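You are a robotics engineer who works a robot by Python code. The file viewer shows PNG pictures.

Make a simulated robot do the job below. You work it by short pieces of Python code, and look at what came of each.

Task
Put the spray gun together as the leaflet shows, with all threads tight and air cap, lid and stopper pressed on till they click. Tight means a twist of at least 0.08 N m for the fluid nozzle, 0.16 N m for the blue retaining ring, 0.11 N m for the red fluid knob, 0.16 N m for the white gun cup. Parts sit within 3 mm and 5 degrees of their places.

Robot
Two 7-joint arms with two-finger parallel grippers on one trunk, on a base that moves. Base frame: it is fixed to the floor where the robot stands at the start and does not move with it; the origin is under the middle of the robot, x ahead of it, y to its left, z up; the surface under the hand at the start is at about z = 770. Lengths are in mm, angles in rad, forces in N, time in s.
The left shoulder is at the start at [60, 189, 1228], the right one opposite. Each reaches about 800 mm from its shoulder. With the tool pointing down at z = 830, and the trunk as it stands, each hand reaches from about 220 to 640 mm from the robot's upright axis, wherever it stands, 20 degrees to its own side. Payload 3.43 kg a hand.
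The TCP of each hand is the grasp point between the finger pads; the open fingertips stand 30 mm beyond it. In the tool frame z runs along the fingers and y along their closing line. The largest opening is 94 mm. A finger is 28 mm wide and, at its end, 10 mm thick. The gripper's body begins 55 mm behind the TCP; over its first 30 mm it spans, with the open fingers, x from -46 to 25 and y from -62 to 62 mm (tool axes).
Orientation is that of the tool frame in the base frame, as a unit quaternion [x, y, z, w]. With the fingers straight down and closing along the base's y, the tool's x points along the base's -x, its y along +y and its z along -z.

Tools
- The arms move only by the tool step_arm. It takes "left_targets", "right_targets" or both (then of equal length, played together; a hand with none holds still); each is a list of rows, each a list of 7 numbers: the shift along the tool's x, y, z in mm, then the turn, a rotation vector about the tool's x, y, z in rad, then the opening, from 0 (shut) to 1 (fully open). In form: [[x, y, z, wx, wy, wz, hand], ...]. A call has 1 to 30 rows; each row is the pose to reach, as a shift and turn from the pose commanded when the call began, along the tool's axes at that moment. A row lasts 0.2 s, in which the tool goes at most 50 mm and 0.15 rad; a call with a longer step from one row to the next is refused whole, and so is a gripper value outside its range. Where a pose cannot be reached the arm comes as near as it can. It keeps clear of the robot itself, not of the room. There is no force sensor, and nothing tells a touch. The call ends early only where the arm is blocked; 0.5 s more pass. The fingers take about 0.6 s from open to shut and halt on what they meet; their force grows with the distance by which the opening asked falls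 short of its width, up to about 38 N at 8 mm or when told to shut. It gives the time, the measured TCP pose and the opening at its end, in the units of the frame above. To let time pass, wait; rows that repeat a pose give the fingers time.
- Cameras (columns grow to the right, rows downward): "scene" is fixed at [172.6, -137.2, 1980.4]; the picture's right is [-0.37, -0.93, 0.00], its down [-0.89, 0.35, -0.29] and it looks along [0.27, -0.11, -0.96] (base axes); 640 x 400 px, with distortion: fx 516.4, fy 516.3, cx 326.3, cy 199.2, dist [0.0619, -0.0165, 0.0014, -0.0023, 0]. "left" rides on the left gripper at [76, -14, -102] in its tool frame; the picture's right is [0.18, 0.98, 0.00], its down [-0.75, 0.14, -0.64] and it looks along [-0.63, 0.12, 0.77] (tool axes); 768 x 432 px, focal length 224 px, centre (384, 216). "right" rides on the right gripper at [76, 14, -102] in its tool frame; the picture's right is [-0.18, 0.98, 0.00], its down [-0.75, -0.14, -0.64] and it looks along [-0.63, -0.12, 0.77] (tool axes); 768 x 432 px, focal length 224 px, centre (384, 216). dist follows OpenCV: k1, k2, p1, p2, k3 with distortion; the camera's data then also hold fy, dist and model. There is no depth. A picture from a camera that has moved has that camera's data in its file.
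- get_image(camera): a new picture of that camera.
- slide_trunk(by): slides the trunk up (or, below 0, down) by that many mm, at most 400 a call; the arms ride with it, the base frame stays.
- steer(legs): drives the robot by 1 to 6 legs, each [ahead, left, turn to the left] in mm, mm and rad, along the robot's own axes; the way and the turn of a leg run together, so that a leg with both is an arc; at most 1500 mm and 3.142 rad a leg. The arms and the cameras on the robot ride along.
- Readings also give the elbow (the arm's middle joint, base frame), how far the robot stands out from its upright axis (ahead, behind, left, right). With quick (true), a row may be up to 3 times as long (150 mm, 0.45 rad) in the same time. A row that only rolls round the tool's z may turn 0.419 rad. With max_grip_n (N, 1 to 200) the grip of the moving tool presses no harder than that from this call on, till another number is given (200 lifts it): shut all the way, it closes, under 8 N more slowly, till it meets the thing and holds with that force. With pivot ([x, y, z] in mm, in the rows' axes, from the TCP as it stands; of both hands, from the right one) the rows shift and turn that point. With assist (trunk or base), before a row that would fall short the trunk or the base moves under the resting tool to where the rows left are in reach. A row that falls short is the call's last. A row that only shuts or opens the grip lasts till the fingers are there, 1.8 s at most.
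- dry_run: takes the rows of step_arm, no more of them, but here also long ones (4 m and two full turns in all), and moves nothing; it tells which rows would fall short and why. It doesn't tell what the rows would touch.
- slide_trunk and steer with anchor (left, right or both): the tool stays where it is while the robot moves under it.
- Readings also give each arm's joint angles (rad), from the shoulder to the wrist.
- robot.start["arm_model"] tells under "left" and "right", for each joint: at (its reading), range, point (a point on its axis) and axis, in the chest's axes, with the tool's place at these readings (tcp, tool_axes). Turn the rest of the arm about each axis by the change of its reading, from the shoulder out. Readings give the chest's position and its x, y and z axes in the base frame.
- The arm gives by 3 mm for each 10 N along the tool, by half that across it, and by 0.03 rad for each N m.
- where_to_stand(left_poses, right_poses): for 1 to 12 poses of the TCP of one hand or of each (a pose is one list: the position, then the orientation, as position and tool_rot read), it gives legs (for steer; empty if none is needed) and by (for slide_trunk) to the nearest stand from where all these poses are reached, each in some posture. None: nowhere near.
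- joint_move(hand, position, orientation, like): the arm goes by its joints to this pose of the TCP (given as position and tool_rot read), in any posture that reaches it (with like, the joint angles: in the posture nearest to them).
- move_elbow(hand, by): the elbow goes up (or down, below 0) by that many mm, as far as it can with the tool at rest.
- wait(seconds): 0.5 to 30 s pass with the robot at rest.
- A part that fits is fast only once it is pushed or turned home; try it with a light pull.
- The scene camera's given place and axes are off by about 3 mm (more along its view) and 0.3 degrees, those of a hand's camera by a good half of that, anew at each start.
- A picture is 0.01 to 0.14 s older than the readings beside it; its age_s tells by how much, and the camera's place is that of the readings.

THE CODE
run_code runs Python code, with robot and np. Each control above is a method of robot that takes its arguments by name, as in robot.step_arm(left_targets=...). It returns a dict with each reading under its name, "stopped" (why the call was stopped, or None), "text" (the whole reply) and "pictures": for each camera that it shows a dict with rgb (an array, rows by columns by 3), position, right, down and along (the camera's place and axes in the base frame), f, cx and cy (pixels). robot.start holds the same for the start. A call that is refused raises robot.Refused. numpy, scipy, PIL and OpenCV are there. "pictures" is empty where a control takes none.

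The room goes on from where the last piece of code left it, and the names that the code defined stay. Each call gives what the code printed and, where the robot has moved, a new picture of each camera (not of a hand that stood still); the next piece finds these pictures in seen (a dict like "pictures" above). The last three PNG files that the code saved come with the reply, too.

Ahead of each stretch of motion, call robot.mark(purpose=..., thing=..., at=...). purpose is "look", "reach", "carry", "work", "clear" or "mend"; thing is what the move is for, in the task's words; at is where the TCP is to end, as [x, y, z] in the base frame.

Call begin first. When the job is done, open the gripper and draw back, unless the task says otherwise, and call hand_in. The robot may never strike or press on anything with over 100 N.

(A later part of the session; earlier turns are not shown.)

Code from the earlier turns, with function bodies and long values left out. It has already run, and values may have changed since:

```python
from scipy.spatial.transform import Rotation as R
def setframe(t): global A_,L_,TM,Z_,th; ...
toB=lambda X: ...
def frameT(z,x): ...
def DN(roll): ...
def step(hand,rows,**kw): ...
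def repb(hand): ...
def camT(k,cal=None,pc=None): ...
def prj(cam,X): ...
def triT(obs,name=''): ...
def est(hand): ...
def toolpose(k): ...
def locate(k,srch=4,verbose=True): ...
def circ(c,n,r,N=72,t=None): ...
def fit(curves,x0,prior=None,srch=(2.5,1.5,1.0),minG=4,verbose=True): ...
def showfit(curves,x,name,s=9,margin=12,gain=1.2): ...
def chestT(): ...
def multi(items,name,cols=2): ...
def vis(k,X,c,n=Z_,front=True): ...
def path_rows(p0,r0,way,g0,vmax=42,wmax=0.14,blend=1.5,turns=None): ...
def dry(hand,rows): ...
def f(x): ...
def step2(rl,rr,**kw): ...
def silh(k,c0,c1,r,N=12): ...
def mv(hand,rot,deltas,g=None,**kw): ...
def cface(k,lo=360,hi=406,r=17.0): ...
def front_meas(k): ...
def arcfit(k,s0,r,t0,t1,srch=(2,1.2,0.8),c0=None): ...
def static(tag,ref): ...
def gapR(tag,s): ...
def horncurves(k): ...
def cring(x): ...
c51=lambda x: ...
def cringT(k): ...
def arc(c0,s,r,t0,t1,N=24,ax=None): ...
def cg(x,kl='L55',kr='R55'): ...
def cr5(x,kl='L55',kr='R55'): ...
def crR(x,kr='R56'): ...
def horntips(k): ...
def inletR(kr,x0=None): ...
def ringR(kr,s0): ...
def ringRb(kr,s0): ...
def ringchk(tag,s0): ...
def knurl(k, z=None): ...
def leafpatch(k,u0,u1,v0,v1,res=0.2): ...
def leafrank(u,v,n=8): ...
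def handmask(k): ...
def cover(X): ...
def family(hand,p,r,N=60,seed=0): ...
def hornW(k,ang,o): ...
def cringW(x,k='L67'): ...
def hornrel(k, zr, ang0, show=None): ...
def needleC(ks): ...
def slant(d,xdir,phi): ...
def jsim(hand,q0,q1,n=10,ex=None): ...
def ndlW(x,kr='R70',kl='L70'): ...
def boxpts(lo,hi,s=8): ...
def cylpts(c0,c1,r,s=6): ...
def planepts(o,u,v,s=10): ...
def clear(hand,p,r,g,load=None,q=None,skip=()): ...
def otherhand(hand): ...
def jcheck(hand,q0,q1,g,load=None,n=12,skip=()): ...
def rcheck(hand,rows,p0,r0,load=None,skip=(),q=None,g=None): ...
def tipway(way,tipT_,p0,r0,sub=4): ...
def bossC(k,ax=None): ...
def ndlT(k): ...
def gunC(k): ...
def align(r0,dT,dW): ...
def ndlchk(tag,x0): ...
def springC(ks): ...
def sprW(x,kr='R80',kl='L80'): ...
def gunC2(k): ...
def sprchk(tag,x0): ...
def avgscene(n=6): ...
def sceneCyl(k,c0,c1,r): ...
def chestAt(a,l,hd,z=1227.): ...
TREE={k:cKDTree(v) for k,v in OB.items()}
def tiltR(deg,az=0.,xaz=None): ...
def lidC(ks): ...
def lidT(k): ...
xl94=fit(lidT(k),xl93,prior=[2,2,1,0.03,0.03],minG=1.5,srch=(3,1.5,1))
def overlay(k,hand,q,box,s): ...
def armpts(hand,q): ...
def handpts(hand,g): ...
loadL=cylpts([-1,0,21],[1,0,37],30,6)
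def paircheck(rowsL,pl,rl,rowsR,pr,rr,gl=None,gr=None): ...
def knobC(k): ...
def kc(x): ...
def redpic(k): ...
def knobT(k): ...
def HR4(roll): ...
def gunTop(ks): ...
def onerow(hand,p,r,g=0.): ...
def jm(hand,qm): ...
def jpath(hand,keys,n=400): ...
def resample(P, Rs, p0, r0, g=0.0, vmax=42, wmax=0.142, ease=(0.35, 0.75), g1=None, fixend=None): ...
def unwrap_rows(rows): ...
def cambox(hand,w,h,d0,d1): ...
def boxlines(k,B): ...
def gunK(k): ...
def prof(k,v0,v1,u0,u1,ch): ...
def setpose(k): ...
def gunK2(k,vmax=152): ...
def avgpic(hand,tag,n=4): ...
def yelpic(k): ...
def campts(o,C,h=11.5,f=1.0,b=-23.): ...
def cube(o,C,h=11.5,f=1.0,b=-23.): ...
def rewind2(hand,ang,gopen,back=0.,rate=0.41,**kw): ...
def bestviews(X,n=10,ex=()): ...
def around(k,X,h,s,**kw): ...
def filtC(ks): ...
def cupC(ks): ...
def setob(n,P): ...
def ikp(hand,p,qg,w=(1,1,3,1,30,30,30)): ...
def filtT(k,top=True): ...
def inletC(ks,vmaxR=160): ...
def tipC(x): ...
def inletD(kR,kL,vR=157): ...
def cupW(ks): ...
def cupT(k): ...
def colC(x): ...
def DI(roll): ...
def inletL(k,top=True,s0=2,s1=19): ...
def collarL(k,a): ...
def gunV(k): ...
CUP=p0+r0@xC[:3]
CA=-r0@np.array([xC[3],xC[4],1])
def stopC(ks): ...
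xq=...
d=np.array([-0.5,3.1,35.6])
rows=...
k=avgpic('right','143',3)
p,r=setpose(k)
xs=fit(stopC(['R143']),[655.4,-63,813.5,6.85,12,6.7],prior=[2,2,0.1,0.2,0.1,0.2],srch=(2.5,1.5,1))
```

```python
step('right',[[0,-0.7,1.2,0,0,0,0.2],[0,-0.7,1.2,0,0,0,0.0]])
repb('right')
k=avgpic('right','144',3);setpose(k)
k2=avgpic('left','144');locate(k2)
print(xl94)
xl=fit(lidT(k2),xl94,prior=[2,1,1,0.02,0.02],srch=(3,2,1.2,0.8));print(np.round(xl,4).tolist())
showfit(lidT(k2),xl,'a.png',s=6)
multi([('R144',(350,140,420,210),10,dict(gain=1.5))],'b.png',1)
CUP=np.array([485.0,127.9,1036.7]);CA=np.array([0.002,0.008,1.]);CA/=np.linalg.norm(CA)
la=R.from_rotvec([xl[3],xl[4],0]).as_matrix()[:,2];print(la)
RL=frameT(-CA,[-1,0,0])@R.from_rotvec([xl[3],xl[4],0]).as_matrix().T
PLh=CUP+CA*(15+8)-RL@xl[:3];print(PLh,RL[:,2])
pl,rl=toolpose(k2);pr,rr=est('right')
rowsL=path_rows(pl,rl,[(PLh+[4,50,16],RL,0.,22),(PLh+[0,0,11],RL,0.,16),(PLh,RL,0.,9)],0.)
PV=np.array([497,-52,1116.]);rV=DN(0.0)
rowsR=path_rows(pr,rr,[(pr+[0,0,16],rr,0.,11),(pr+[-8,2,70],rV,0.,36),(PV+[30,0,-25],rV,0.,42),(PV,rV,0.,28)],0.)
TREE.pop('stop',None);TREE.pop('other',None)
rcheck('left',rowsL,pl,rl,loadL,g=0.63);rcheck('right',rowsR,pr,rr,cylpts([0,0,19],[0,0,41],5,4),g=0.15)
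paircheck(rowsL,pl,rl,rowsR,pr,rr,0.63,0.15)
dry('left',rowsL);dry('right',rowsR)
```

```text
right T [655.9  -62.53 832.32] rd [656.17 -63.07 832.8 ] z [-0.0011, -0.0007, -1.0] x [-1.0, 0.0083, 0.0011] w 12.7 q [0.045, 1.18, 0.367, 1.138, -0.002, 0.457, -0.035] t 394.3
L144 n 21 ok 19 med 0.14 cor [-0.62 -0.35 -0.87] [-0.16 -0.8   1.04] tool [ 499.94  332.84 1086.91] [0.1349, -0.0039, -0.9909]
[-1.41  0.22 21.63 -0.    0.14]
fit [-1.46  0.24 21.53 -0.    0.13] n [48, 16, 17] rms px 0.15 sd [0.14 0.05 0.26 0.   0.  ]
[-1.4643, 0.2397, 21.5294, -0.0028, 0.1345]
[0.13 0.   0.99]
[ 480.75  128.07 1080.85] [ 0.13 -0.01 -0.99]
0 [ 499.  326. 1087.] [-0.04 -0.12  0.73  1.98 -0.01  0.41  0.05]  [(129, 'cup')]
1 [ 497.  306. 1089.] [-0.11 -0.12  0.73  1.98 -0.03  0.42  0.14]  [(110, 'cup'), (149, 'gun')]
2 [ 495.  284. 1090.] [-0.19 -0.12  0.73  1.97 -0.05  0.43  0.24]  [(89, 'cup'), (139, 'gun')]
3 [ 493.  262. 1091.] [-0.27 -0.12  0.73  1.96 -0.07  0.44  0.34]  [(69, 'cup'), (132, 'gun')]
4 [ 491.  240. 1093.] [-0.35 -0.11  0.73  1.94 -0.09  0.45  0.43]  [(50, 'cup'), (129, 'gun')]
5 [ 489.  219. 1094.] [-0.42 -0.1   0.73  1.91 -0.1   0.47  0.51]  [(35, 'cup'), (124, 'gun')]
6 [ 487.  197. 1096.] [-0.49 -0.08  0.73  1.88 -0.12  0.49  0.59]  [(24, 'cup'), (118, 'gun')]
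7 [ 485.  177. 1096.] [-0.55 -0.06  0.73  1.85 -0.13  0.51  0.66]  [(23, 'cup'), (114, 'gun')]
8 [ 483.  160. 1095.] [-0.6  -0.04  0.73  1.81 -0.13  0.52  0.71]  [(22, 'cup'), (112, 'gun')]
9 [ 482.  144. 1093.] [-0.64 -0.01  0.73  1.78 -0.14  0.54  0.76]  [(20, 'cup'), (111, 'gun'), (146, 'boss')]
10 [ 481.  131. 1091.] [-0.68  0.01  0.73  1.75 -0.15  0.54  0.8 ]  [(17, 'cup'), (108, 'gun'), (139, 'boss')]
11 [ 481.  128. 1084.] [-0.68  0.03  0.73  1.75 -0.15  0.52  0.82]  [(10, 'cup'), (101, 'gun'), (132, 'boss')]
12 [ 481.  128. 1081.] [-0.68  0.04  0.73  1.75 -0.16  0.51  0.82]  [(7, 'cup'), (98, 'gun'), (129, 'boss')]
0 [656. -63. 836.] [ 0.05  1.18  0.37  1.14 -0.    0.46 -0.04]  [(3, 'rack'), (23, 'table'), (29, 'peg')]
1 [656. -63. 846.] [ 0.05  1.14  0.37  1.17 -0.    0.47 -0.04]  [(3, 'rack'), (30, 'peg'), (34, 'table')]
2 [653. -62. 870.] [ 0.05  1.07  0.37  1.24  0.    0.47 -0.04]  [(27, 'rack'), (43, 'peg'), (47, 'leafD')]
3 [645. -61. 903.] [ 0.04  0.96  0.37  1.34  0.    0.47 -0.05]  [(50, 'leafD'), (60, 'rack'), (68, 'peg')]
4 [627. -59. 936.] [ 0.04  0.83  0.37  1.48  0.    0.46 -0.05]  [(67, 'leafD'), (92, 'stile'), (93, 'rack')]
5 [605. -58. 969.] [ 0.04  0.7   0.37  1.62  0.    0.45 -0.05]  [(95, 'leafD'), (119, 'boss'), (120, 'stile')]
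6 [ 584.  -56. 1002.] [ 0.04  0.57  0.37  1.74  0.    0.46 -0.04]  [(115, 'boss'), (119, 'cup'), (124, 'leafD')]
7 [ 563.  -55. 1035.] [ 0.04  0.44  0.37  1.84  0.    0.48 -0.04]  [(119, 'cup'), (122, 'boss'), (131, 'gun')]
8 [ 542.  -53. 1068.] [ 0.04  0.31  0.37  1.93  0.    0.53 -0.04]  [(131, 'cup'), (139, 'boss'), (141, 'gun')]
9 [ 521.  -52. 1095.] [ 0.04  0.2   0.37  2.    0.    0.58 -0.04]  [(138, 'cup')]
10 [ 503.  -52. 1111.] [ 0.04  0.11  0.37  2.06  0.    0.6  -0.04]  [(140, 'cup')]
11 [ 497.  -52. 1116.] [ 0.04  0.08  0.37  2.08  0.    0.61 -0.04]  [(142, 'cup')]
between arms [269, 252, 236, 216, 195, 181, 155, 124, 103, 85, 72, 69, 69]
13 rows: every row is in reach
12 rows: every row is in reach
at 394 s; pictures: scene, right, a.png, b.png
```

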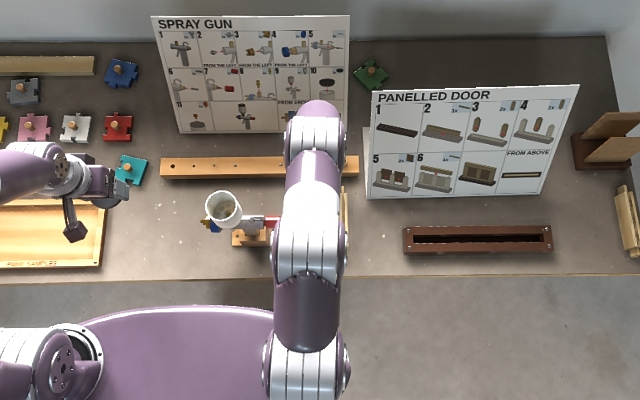

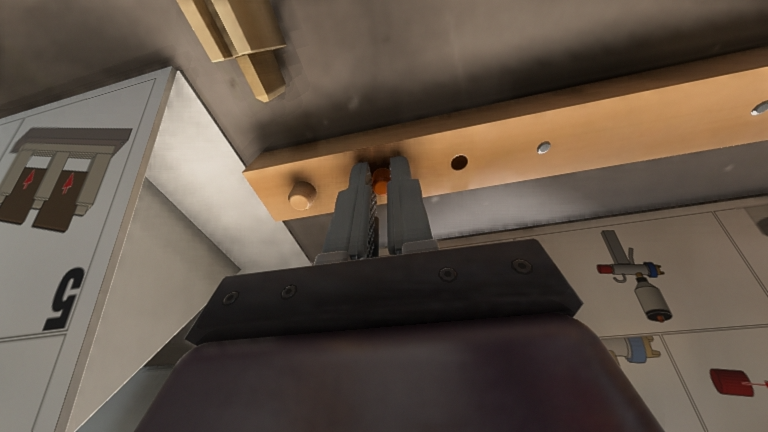

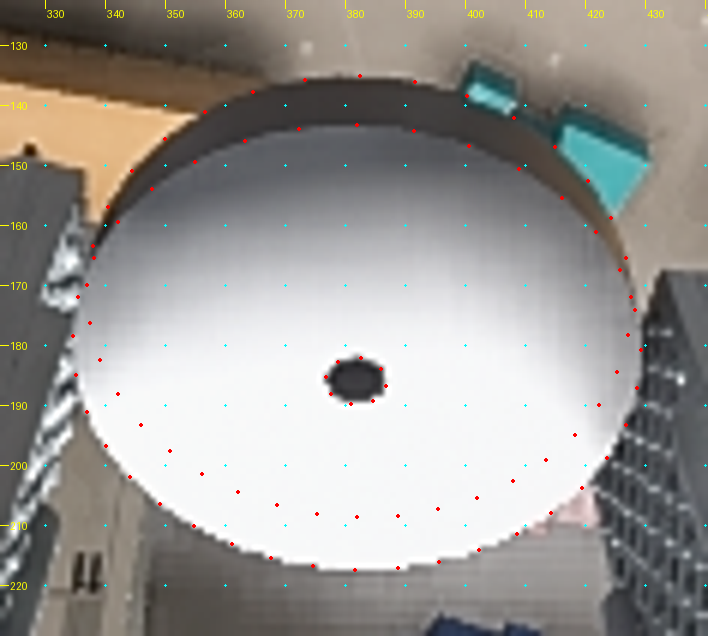

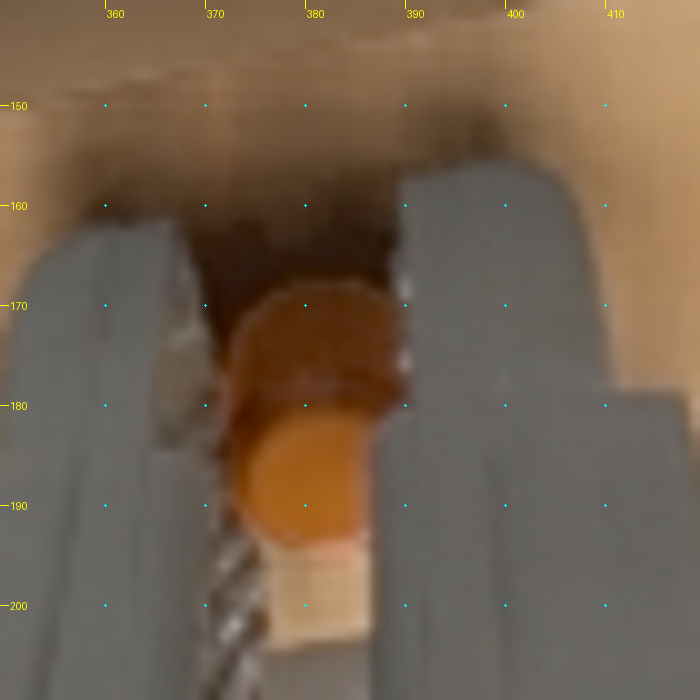

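```python
robot.mark(purpose='carry',thing='black lid',at=list(map(float,toB(PLh-[0,0,14]))))
step2(rowsL,rowsR)
CH=chestT();repb('left');repb('right')
k=avgpic('right','145');locate(k)
k2=avgpic('left','145');locate(k2)
multi([('L145',(315,95,450,230),6.5,dict(gain=1.2)),('R145',(520,20,720,200),5,dict(gain=1.2))],'a.png',2)
```

```text
left T [ 480.59  128.54 1079.52] rd [ 478.78  129.84 1078.3 ] z [0.1352, -0.0034, -0.9908] x [-0.9908, -0.0019, -0.1352] w 59.2 q [-0.689, 0.087, 0.658, 1.808, -0.182, 0.485, 0.852] t 397.4
right T [ 496.5   -54.94 1115.51] rd [ 496.67  -51.83 1115.6 ] z [-0.0029, -0.0018, -1.0] x [-1.0, 0.0009, 0.0029] w 12.7 q [0.037, 0.038, 0.452, 2.026, -0.003, 0.625, -0.035] t 397.4
R145 n 16 ok 16 med 0.08 cor [ 0.49  1.93 -0.42] [ 0.57 -2.07 -0.69] tool [ 497.2   -53.   1115.24] [-0.0008, -0.0012, -1.0]
L145 n 22 ok 22 med 0.16 cor [-1.22  0.18  0.02] [-0.85 -0.33 -0.7 ] tool [ 479.41  128.58 1079.56] [0.1356, -0.0043, -0.9908]
at 397 s; pictures: scene, right, left, a.png
```

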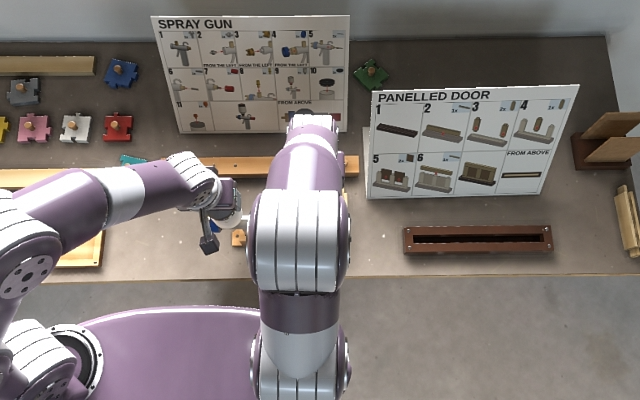

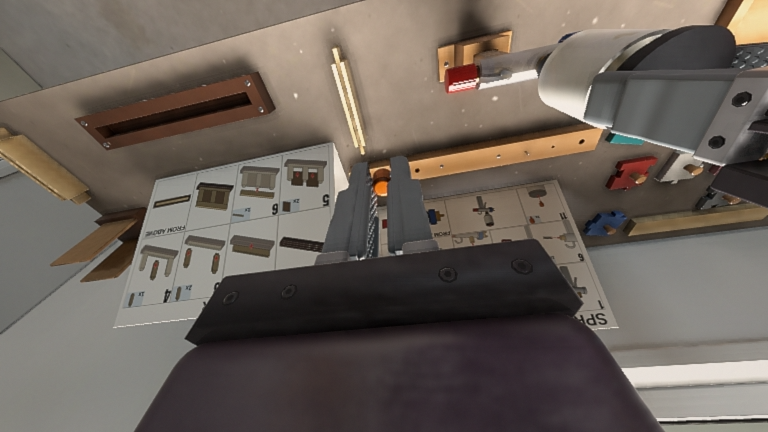

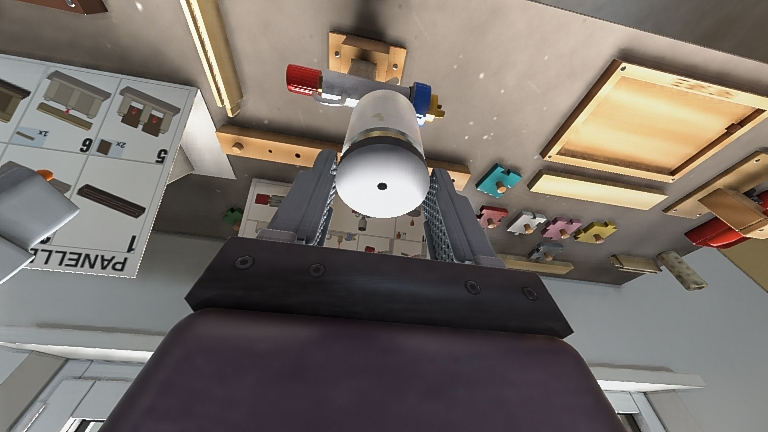

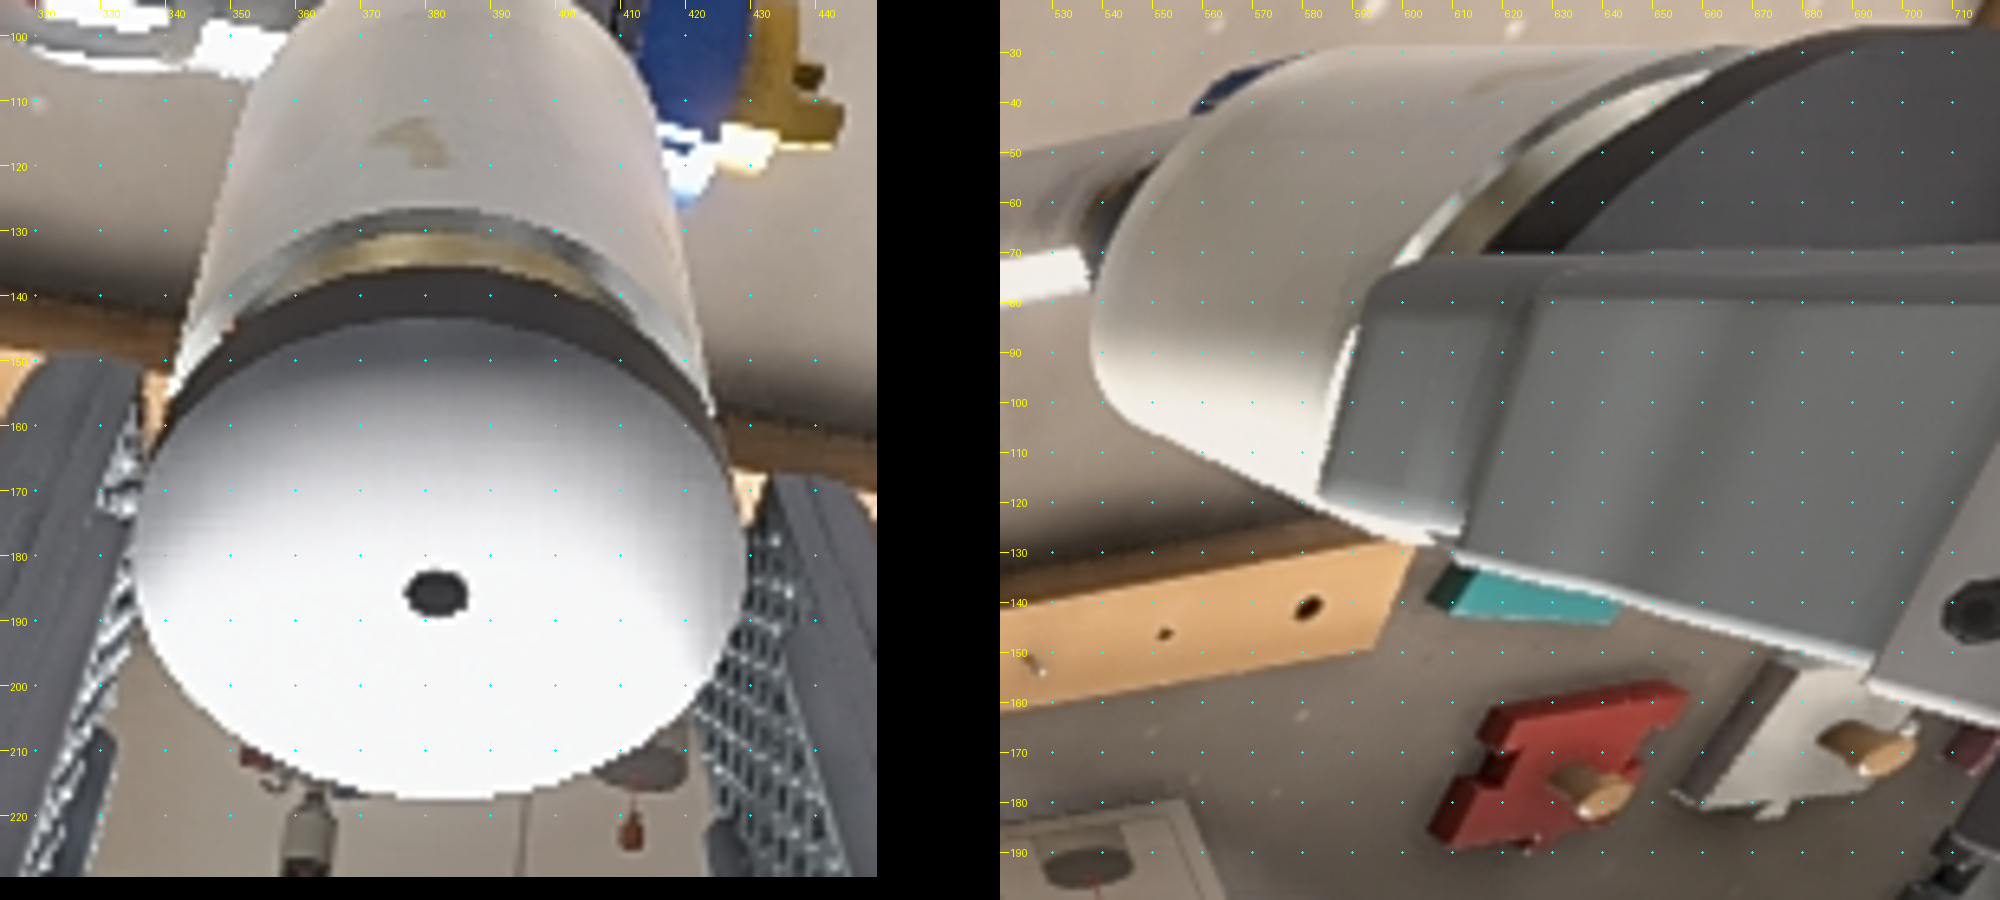

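```python
def unit(a): a=np.array(a,float);return a/np.linalg.norm(a)
def occL(kL,k,X,g=0.63):
    """mask of points X not hidden from camera k by the left hand's fingers"""
    p,r=toolpose(kL);o=camT(k)[0];w=47*g;ok=np.ones(len(X),bool)
    ol=r.T@(o-p);Xl=(X-p)@r
    for t in np.linspace(0.0,0.7,140):
        Y=Xl+(ol-Xl)*t
        ok&=~((np.abs(Y[:,0])<16.5)&(np.abs(Y[:,1])>w-1.5)&(np.abs(Y[:,1])<w+16)&(Y[:,2]<30)&(Y[:,2]>-60))
    return ok
def inpic(k,X,m=3):
    u,v=prj(k,X).T;return (u>m)&(u<767-m)&(v>m)&(v<431-m)
def hid(k,X,c,a,r=30.6,h=9.):
    o=camT(k)[0];ok=np.ones(len(X),bool)
    for t in np.linspace(0.002,0.3,200):
        Y=X+(o-X)*t-c;s=-(Y@a);rad=np.linalg.norm(Y+np.outer(s,a),axis=1);ok&=~((s>-0.6)&(s<h+0.6)&(rad<r))
    return ok
def pairC(kL,kR,x0):
    def c(x,masks={}):
        cu=np.array(x[:3]);ca=unit([x[3],x[4],1]);li=np.array(x[5:8]);la=unit([x[8],x[9],1]);out=[]
        for k in (kL,kR):
            L=[('co',circ(cu,ca,30.05,90)),('ci',circ(cu,ca,27.45,90)),('cb',circ(cu-ca*64,ca,30.05,72))]
            L+=[('s%d'%i,X) for i,X in enumerate(silh(k,cu-ca*3,cu-ca*60,30.05,20))]
            L+=[('lt',circ(li,la,30,90)),('lb',circ(li-la*9,la,30,90)),('lh',circ(li,la,3.2,16))]
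            for n,X in L:
                key=(k,n)
                if key not in masks:
                    m=inpic(k,X)&occL(kL,k,X)
                    if n[0]!='l': m&=hid(k,X,li,la)
                    if n=='cb': m&=vis(k,X,cu-ca*64,ca)
                    if n=='lb': m&=vis(k,X,li-la*9,la)
                    masks[key]=m
                out.append((k,None,X,masks[key]))
        return out
    return c
def pairfit(kL,kR,cu,ca,show='a.png'):
    p,r=toolpose(kL);xl_=fit(lidT(kL),xl,prior=[2,1,1,0.02,0.02],srch=(2,1.2,0.8),verbose=False)
    li=p+r@xl_[:3];la=-r@R.from_rotvec([xl_[3],xl_[4],0]).as_matrix()[:,2];print('lid in tool',np.round(xl_,3).tolist())
    x0=np.r_[cu,ca[:2],li,la[:2]];c=pairC(kL,kR,x0)
    x=fit(c,x0,prior=[2,2,0.5,0.01,0.01,1,1,1,0.01,0.01],srch=(2.5,1.5,1,0.8),verbose=False)
    print('cup',np.round(x[:3],2),np.round(x[3:5],4).tolist(),'lid',np.round(x[5:8],2),np.round(x[8:],4).tolist(),'lid0',li,np.round(la,4).tolist())
    by={}
    for k,_,X,m in c(x): by.setdefault(k,[]).append(prj(k,X[m]) if m.any() else np.zeros((0,2)))
    multi([(kL,(320,80,445,230),5.5,dict(gain=1.1,pts=np.vstack(by[kL]))),(kR,(525,10,760,150),4.8,dict(gain=1.3,pts=np.vstack(by[kR])))],show,1)
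    return x
xp=pairfit('L145','R145',CUP,CA)
```

```text
lid in tool [-1.455, 0.238, 21.462, -0.003, 0.135]
cup [ 485.33  128.33 1035.61] [0.0009, 0.0099] lid [ 483.45  128.69 1058.82] [0.0021, 0.0013] lid0 [ 483.76  128.73 1058.49] [-0.0008, 0.0015, 1.0]
at 397 s; pictures: a.png
```

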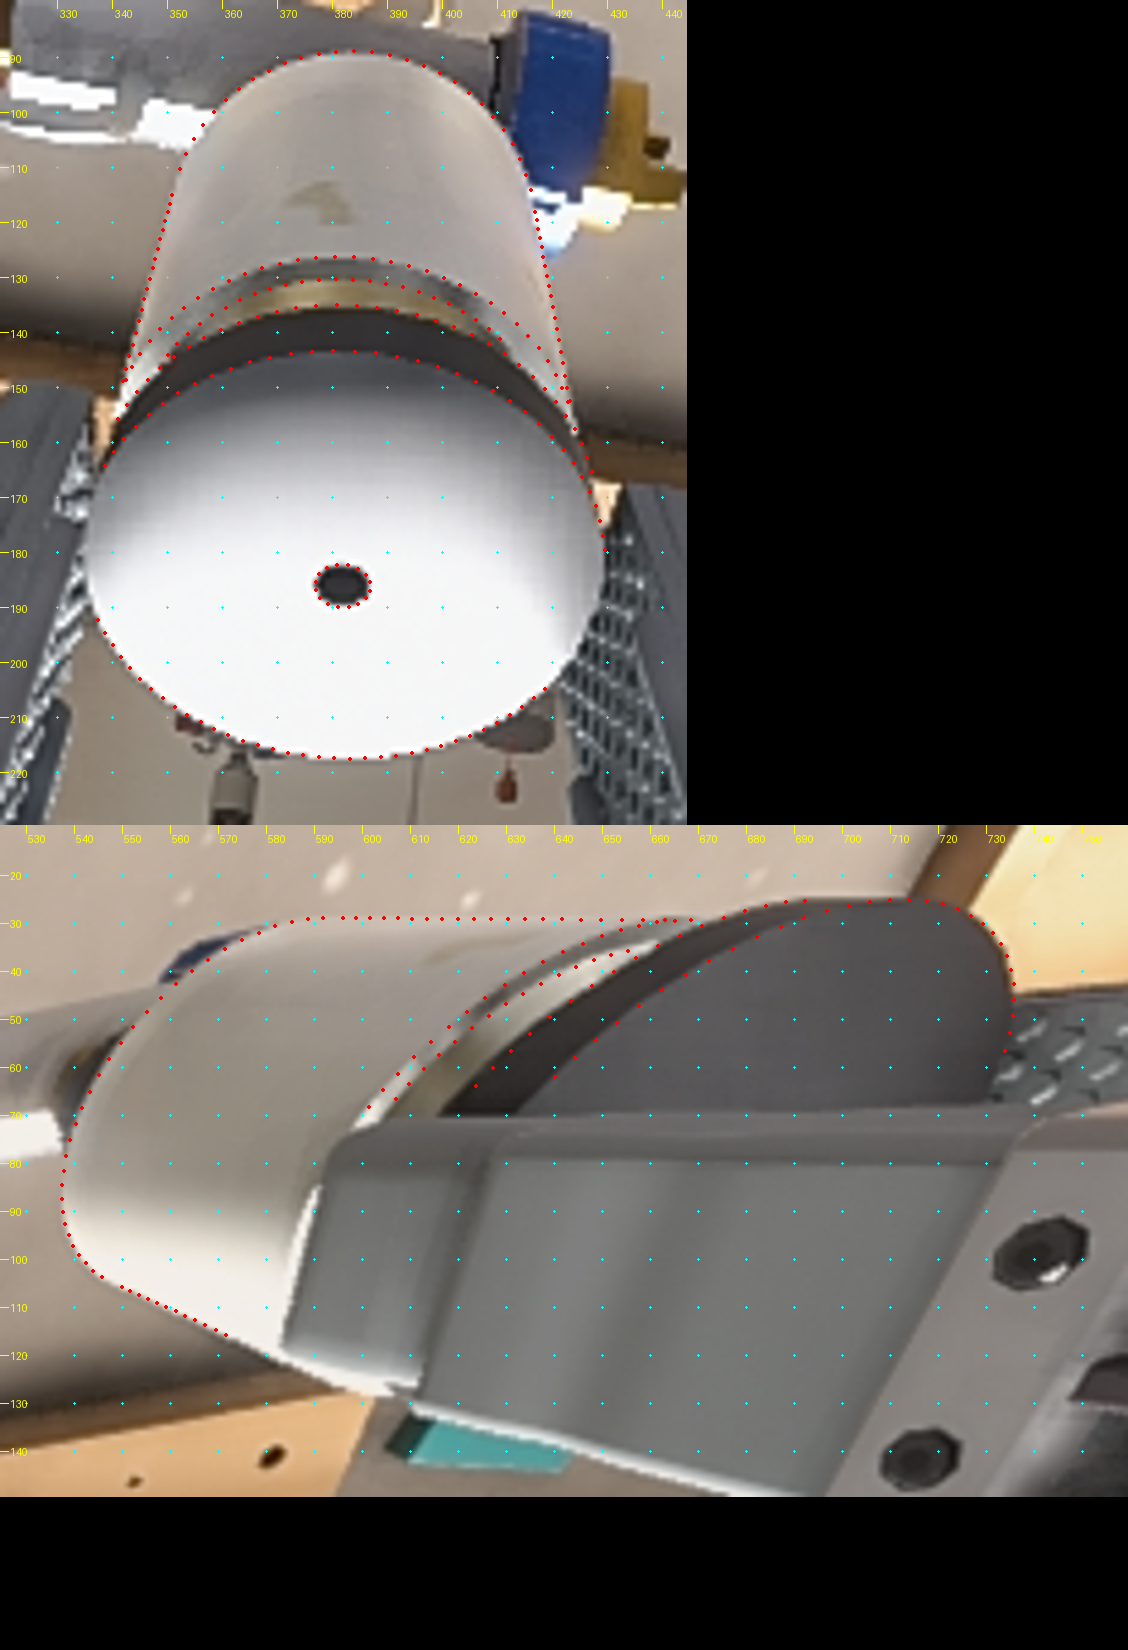

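```python
def lidmove(x,kL,gap):
    p,r=toolpose(kL);cu=x[:3];ca=unit([x[3],x[4],1]);li=x[5:8];la=unit([x[8],x[9],1])
    dR=R.from_rotvec(np.cross(la,ca)).as_matrix();r2=dR@r;p2=cu+ca*(9+gap)-dR@(li-p)
    return np.r_[r.T@(p2-p),R.from_matrix(r.T@r2).as_rotvec()]
w=lidmove(xp,'L145',7.5);print(np.round(w,4))
p,r=toolpose('L145');dn=r.T@(-CA)
rows=[[*map(float,w[:3]-dn*4),*map(float,w[3:]),0.],[*map(float,w[:3]-dn*1),*map(float,w[3:]),0.],[*map(float,w),0.]]
step('left',rows)
repb('left')
k=avgpic('right','146');locate(k)
k2=avgpic('left','146');locate(k2)
xp=pairfit('L146','R146',xp[:3],unit([xp[3],xp[4],1]))
print(np.round(lidmove(xp,'L146',7.5),4))
```

```text
[-0.95  0.    6.91  0.01 -0.   -0.  ]
left T [ 482.46  127.86 1074.41] rd [ 481.97  127.1  1072.8 ] z [0.132, -0.0124, -0.9912] x [-0.9913, -0.0014, -0.132] w 59.2 q [-0.682, 0.105, 0.665, 1.798, -0.171, 0.466, 0.836] t 398.2
R146 n 18 ok 16 med 0.09 cor [ 0.59  1.88 -0.47] [ 0.62 -1.92 -0.6 ] tool [ 497.1   -52.94 1115.24] [-0.0001, -0.0012, -1.0]
L146 n 24 ok 21 med 0.13 cor [-0.11 -0.4  -0.62] [ 0.68 -1.49  0.68] tool [ 482.47  127.59 1073.93] [0.1335, -0.0117, -0.991]
lid in tool [-1.431, 0.225, 21.421, -0.003, 0.135]
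cup [ 485.32  128.   1036.2 ] [0.002, 0.008] lid [ 486.41  127.51 1053.25] [0.0041, 0.0075] lid0 [ 486.75  127.56 1052.89] [0.0014, 0.0089, 1.0]
[ 1.17  0.64  0.4   0.   -0.   -0.  ]
at 398 s; pictures: scene, left, a.png
```

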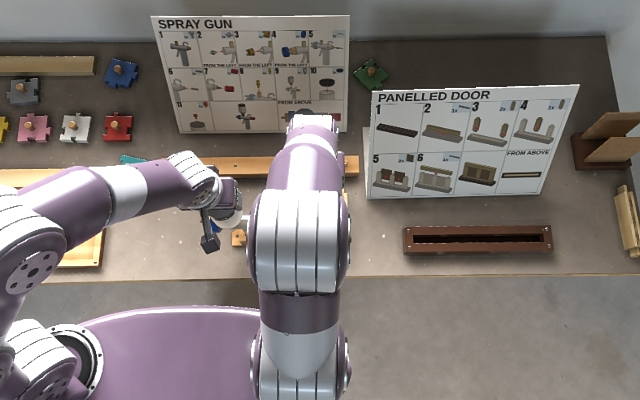

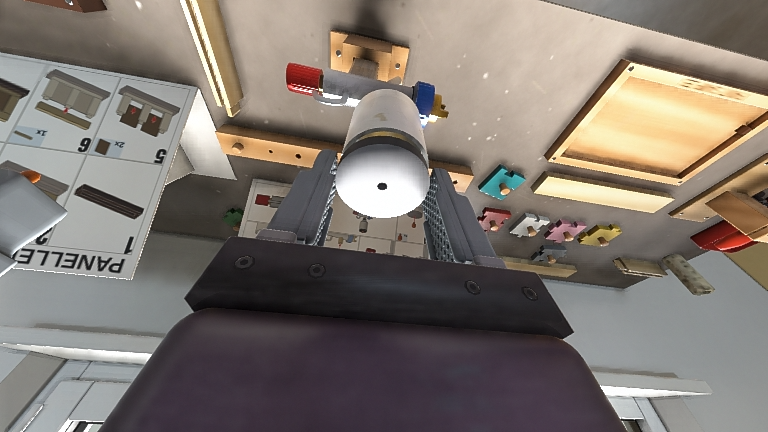

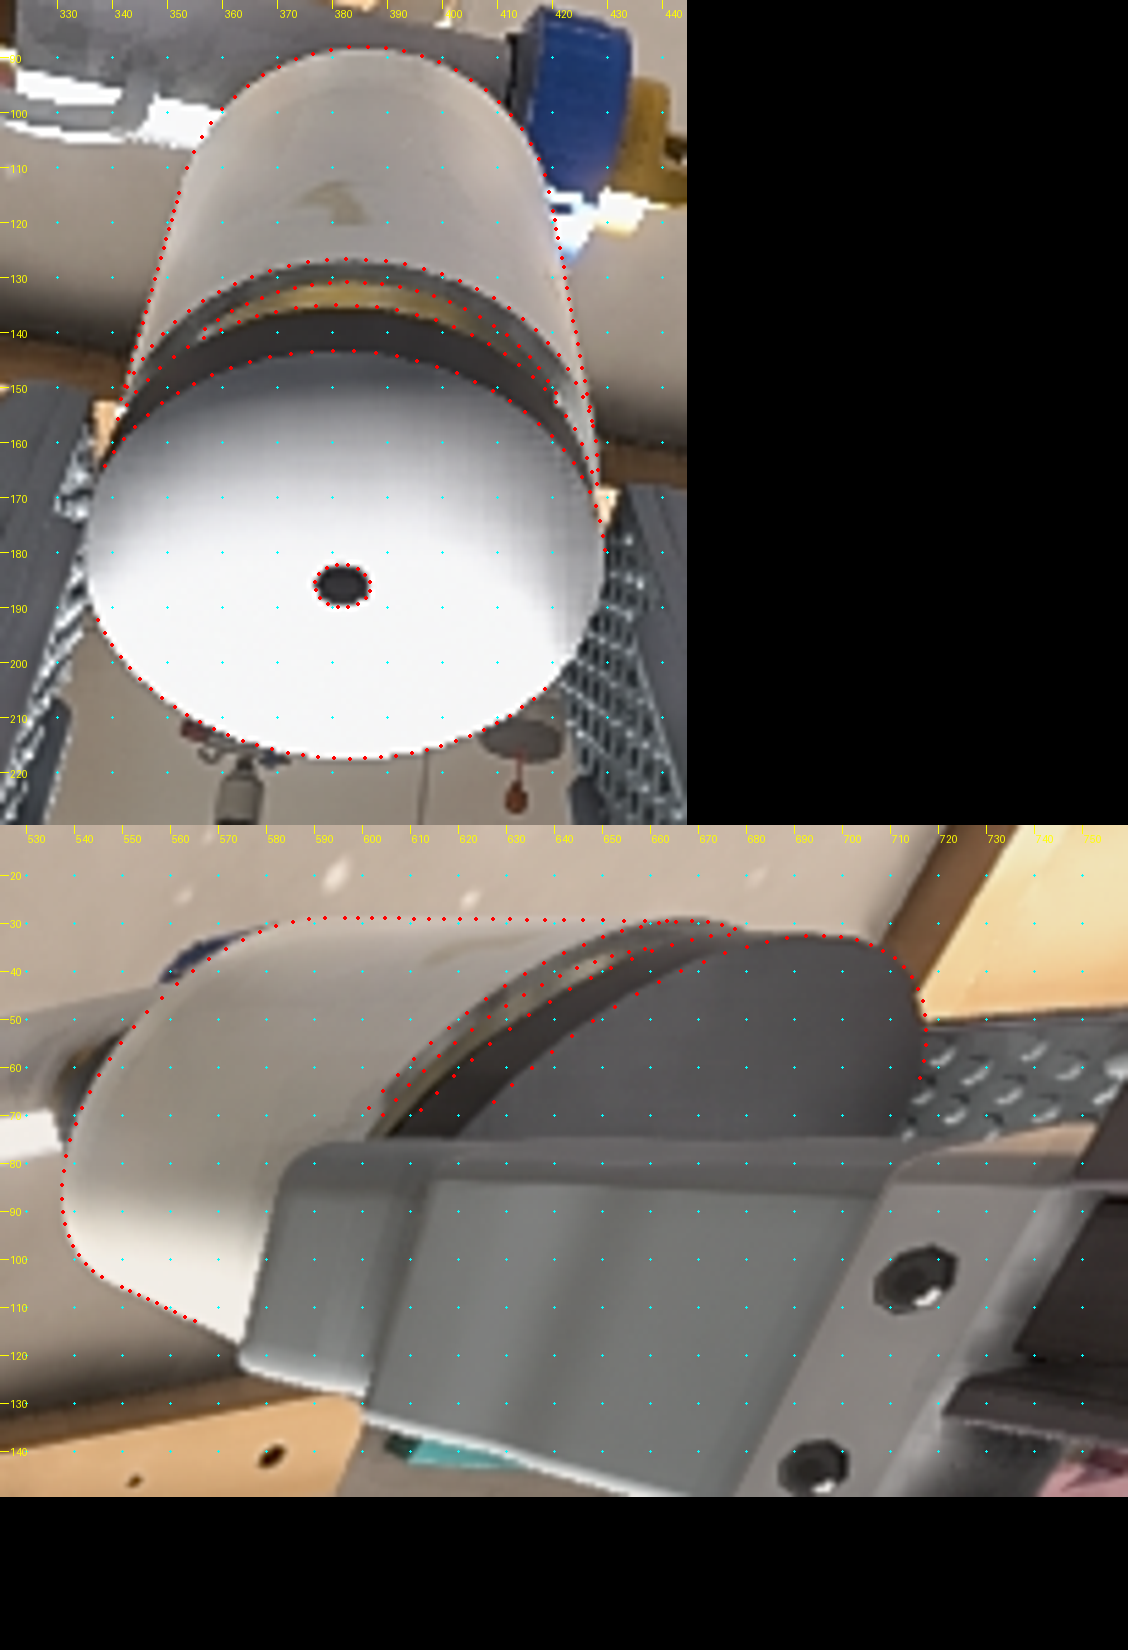

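```python
p,r=toolpose('L146');d=np.array([-0.95,0.55,0])
mv('left',r,[d*0.9-CA*0.8,d-CA*3,d-CA*5,d-CA*6.3])
repb('left')
k=avgpic('right','147');locate(k)
k2=avgpic('left','147');locate(k2)
xp=pairfit('L147','R147',xp[:3],unit([xp[3],xp[4],1]))
print(np.round(lidmove(xp,'L147',0),4))
```

```text
left T [ 480.55  127.88 1068.4 ] rd [ 479.62  127.92 1067.1 ] z [0.1341, -0.0119, -0.9909] x [-0.991, -0.003, -0.1341] w 59.2 q [-0.684, 0.108, 0.679, 1.803, -0.18, 0.445, 0.848] t 399.3
R147 n 16 ok 16 med 0.09 cor [ 0.5   1.84 -0.4 ] [ 0.63 -1.94 -0.39] tool [ 497.23  -52.96 1115.3 ] [-0.0002, -0.0011, -1.0]
L147 n 22 ok 21 med 0.16 cor [-0.3   0.17 -0.56] [ 0.83 -0.95 -0.64] tool [ 480.34  128.07 1067.94] [0.135, -0.0112, -0.9908]
lid in tool [-0.697, 0.084, 20.235, -0.001, 0.149]
cup [ 485.37  127.8  1036.42] [0.0099, 0.0066] lid [ 484.19  127.95 1047.38] [0.005, 0.009] lid0 [ 483.76  127.93 1047.98] [0.0134, 0.0103, 0.9999]
[-1.1  -0.12  2.1  -0.    0.    0.  ]
at 399 s; pictures: scene, left, a.png
```

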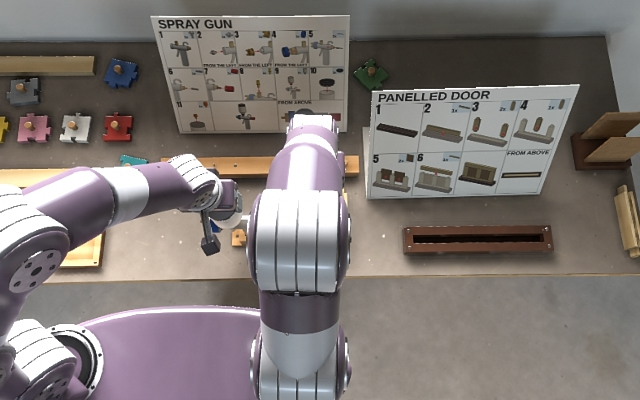

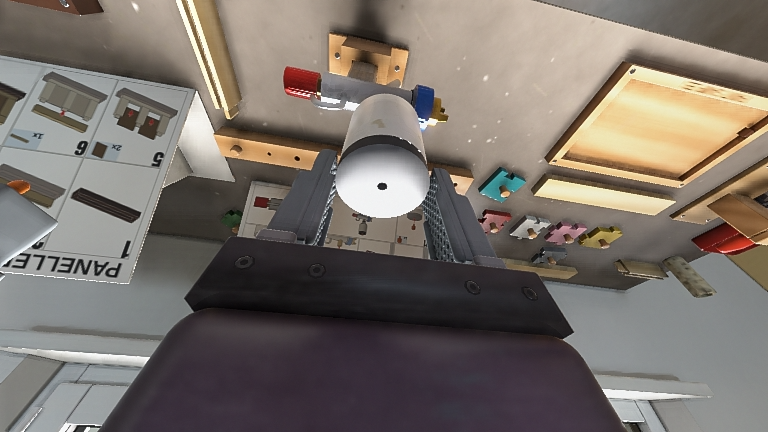

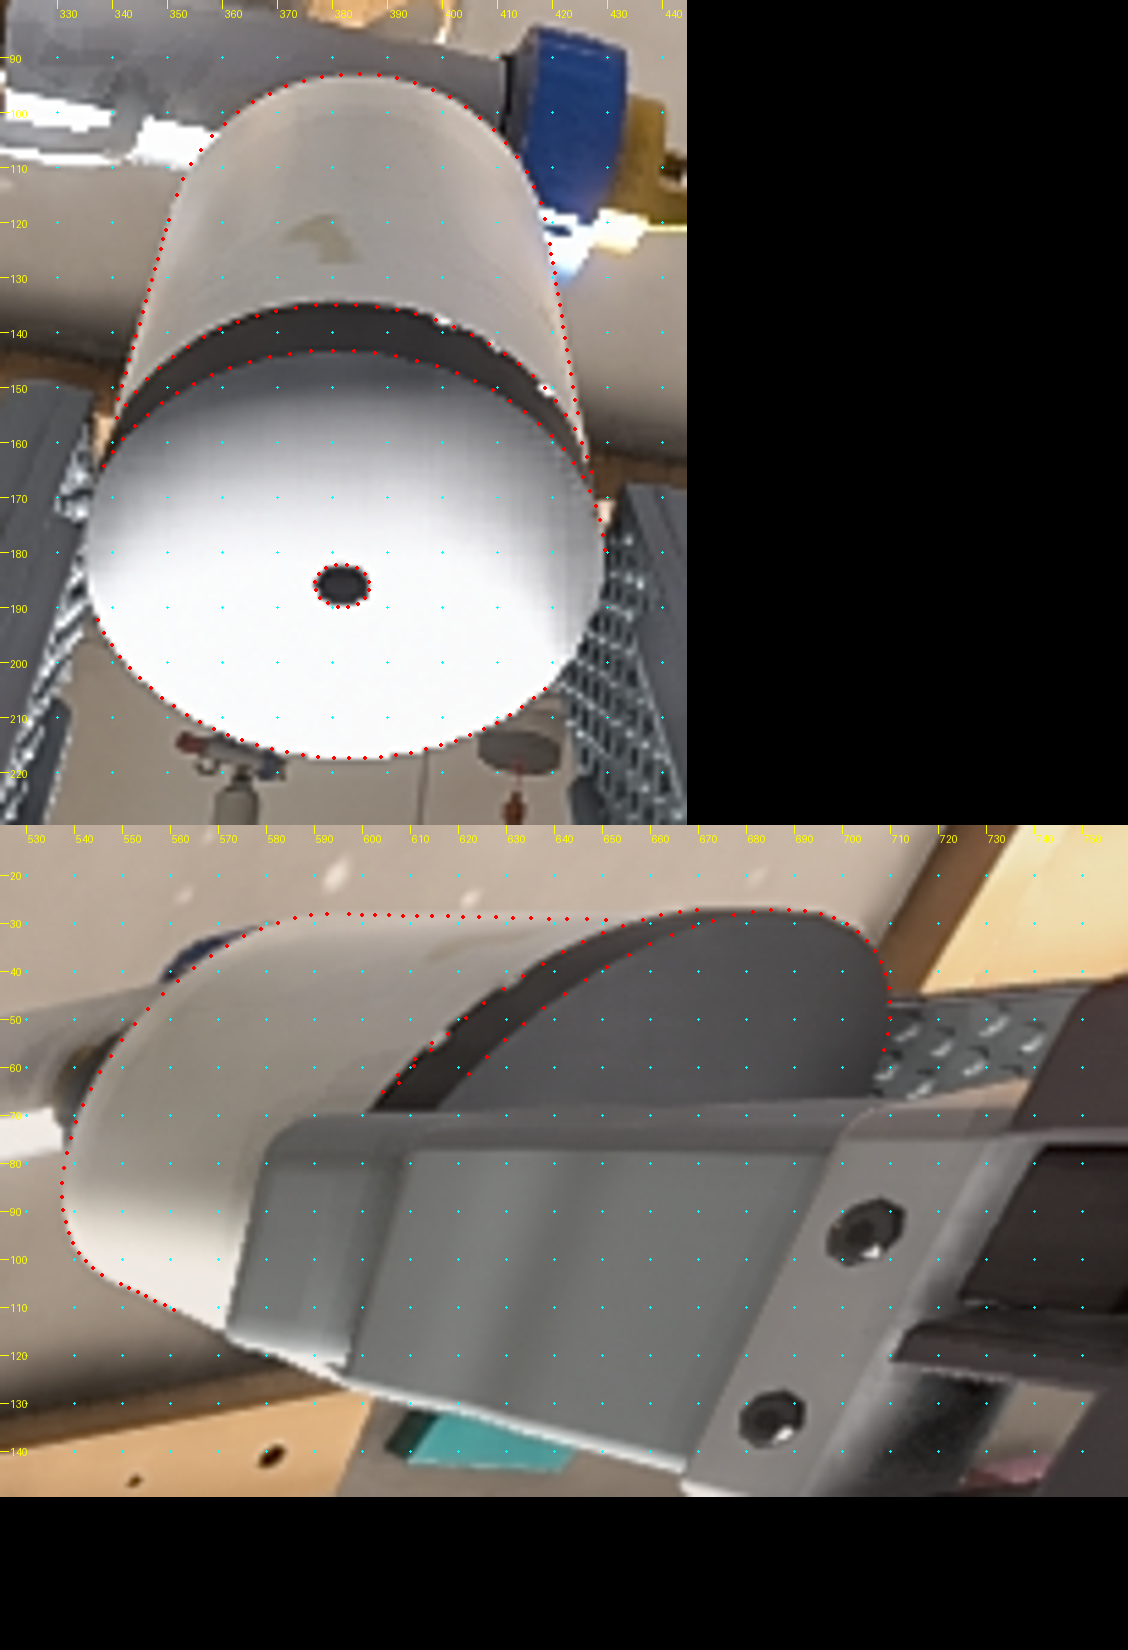

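```python
p,r=toolpose('L147');d=np.array([0.6,-0.05,0])
robot.mark(purpose='work',thing='black lid',at=list(map(float,toB(p-CA*2))))
mv('left',r,[d-CA*1.2,d-CA*3,d-CA*5.5,d-CA*8])
repb('left')
k=avgpic('right','148');locate(k)
k2=avgpic('left','148');locate(k2)
xp=pairfit('L148','R148',xp[:3],unit([xp[3],xp[4],1]))
print(np.round(lidmove(xp,'L148',0),4))
```

```text
left T [ 480.95  127.19 1066.64] rd [ 481.02  127.91 1065.5 ] z [0.1389, -0.0116, -0.9902] x [-0.9903, -0.0035, -0.1388] w 59.2 q [-0.682, 0.115, 0.681, 1.796, -0.188, 0.44, 0.857] t 400.3
R148 n 17 ok 17 med 0.07 cor [ 0.53  0.62 -0.72] [ 0.19 -1.3  -0.93] tool [ 496.34  -52.75 1115.32] [0.0004, -0.0011, -1.0]
L148 n 22 ok 21 med 0.1 cor [ 0.21  0.52 -0.35] [ 1.27 -0.97  0.04] tool [ 481.25  127.83 1066.39] [0.1398, -0.0104, -0.9901]
lid in tool [-1.364, 0.218, 21.234, -0.003, 0.132]
cup [ 485.97  127.74 1036.11] [0.0105, 0.0083] lid [ 485.36  127.8  1045.82] [-0.0063, 0.0084] lid0 [ 485.57  127.83 1045.55] [-0.0086, 0.0076, 0.9999]
[-0.95  0.02  0.78 -0.    0.02 -0.  ]
at 400 s; pictures: scene, a.png
```

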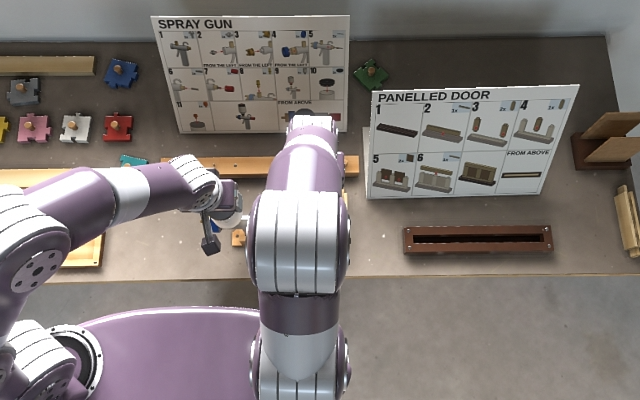

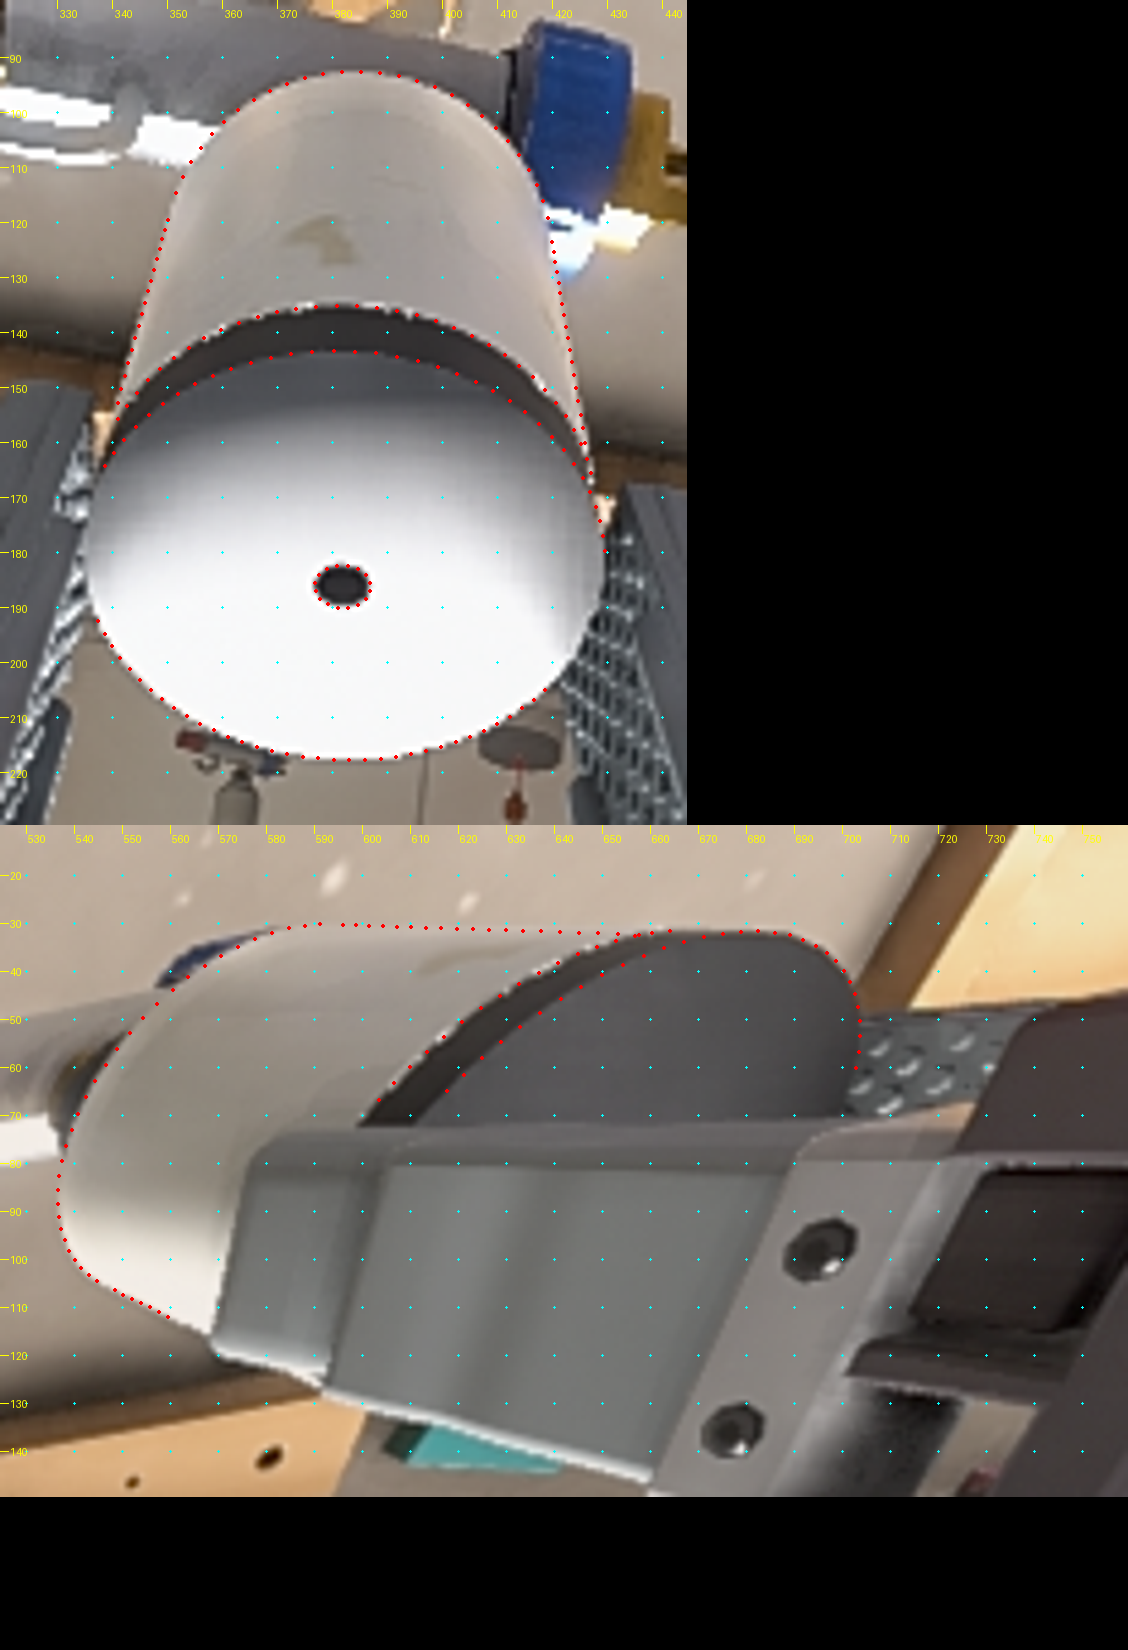

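```python
p,r=toolpose('L148')
mv('left',r,[-CA*2.4])
repb('left')
k=avgpic('right','149');locate(k)
k2=avgpic('left','149');locate(k2)
multi([('L148',(340,105,425,195),10,dict(gain=1.1)),('L149',(340,105,425,195),10,dict(gain=1.1))],'a.png',2)
multi([('R148',(590,20,710,80),12,dict(gain=1.3)),('R149',(590,20,710,80),12,dict(gain=1.3))],'b.png',1)
```

```text
left T [ 481.34  127.96 1066.04] rd [ 480.34  128.83 1064.5 ] z [0.1415, -0.0142, -0.9898] x [-0.9899, -0.0037, -0.1415] w 59.2 q [-0.682, 0.117, 0.684, 1.796, -0.19, 0.433, 0.859] t 400.7
R149 n 17 ok 17 med 0.07 cor [ 0.59  0.66 -0.71] [ 0.25 -1.27 -0.85] tool [ 495.91  -52.71 1115.47] [0.0008, -0.0011, -1.0]
L149 n 21 ok 19 med 0.13 cor [-0.39  0.15 -0.52] [-0.05 -1.11 -0.51] tool [ 481.06  128.06 1065.63] [0.1426, -0.0143, -0.9897]
at 401 s; pictures: scene, a.png, b.png
```

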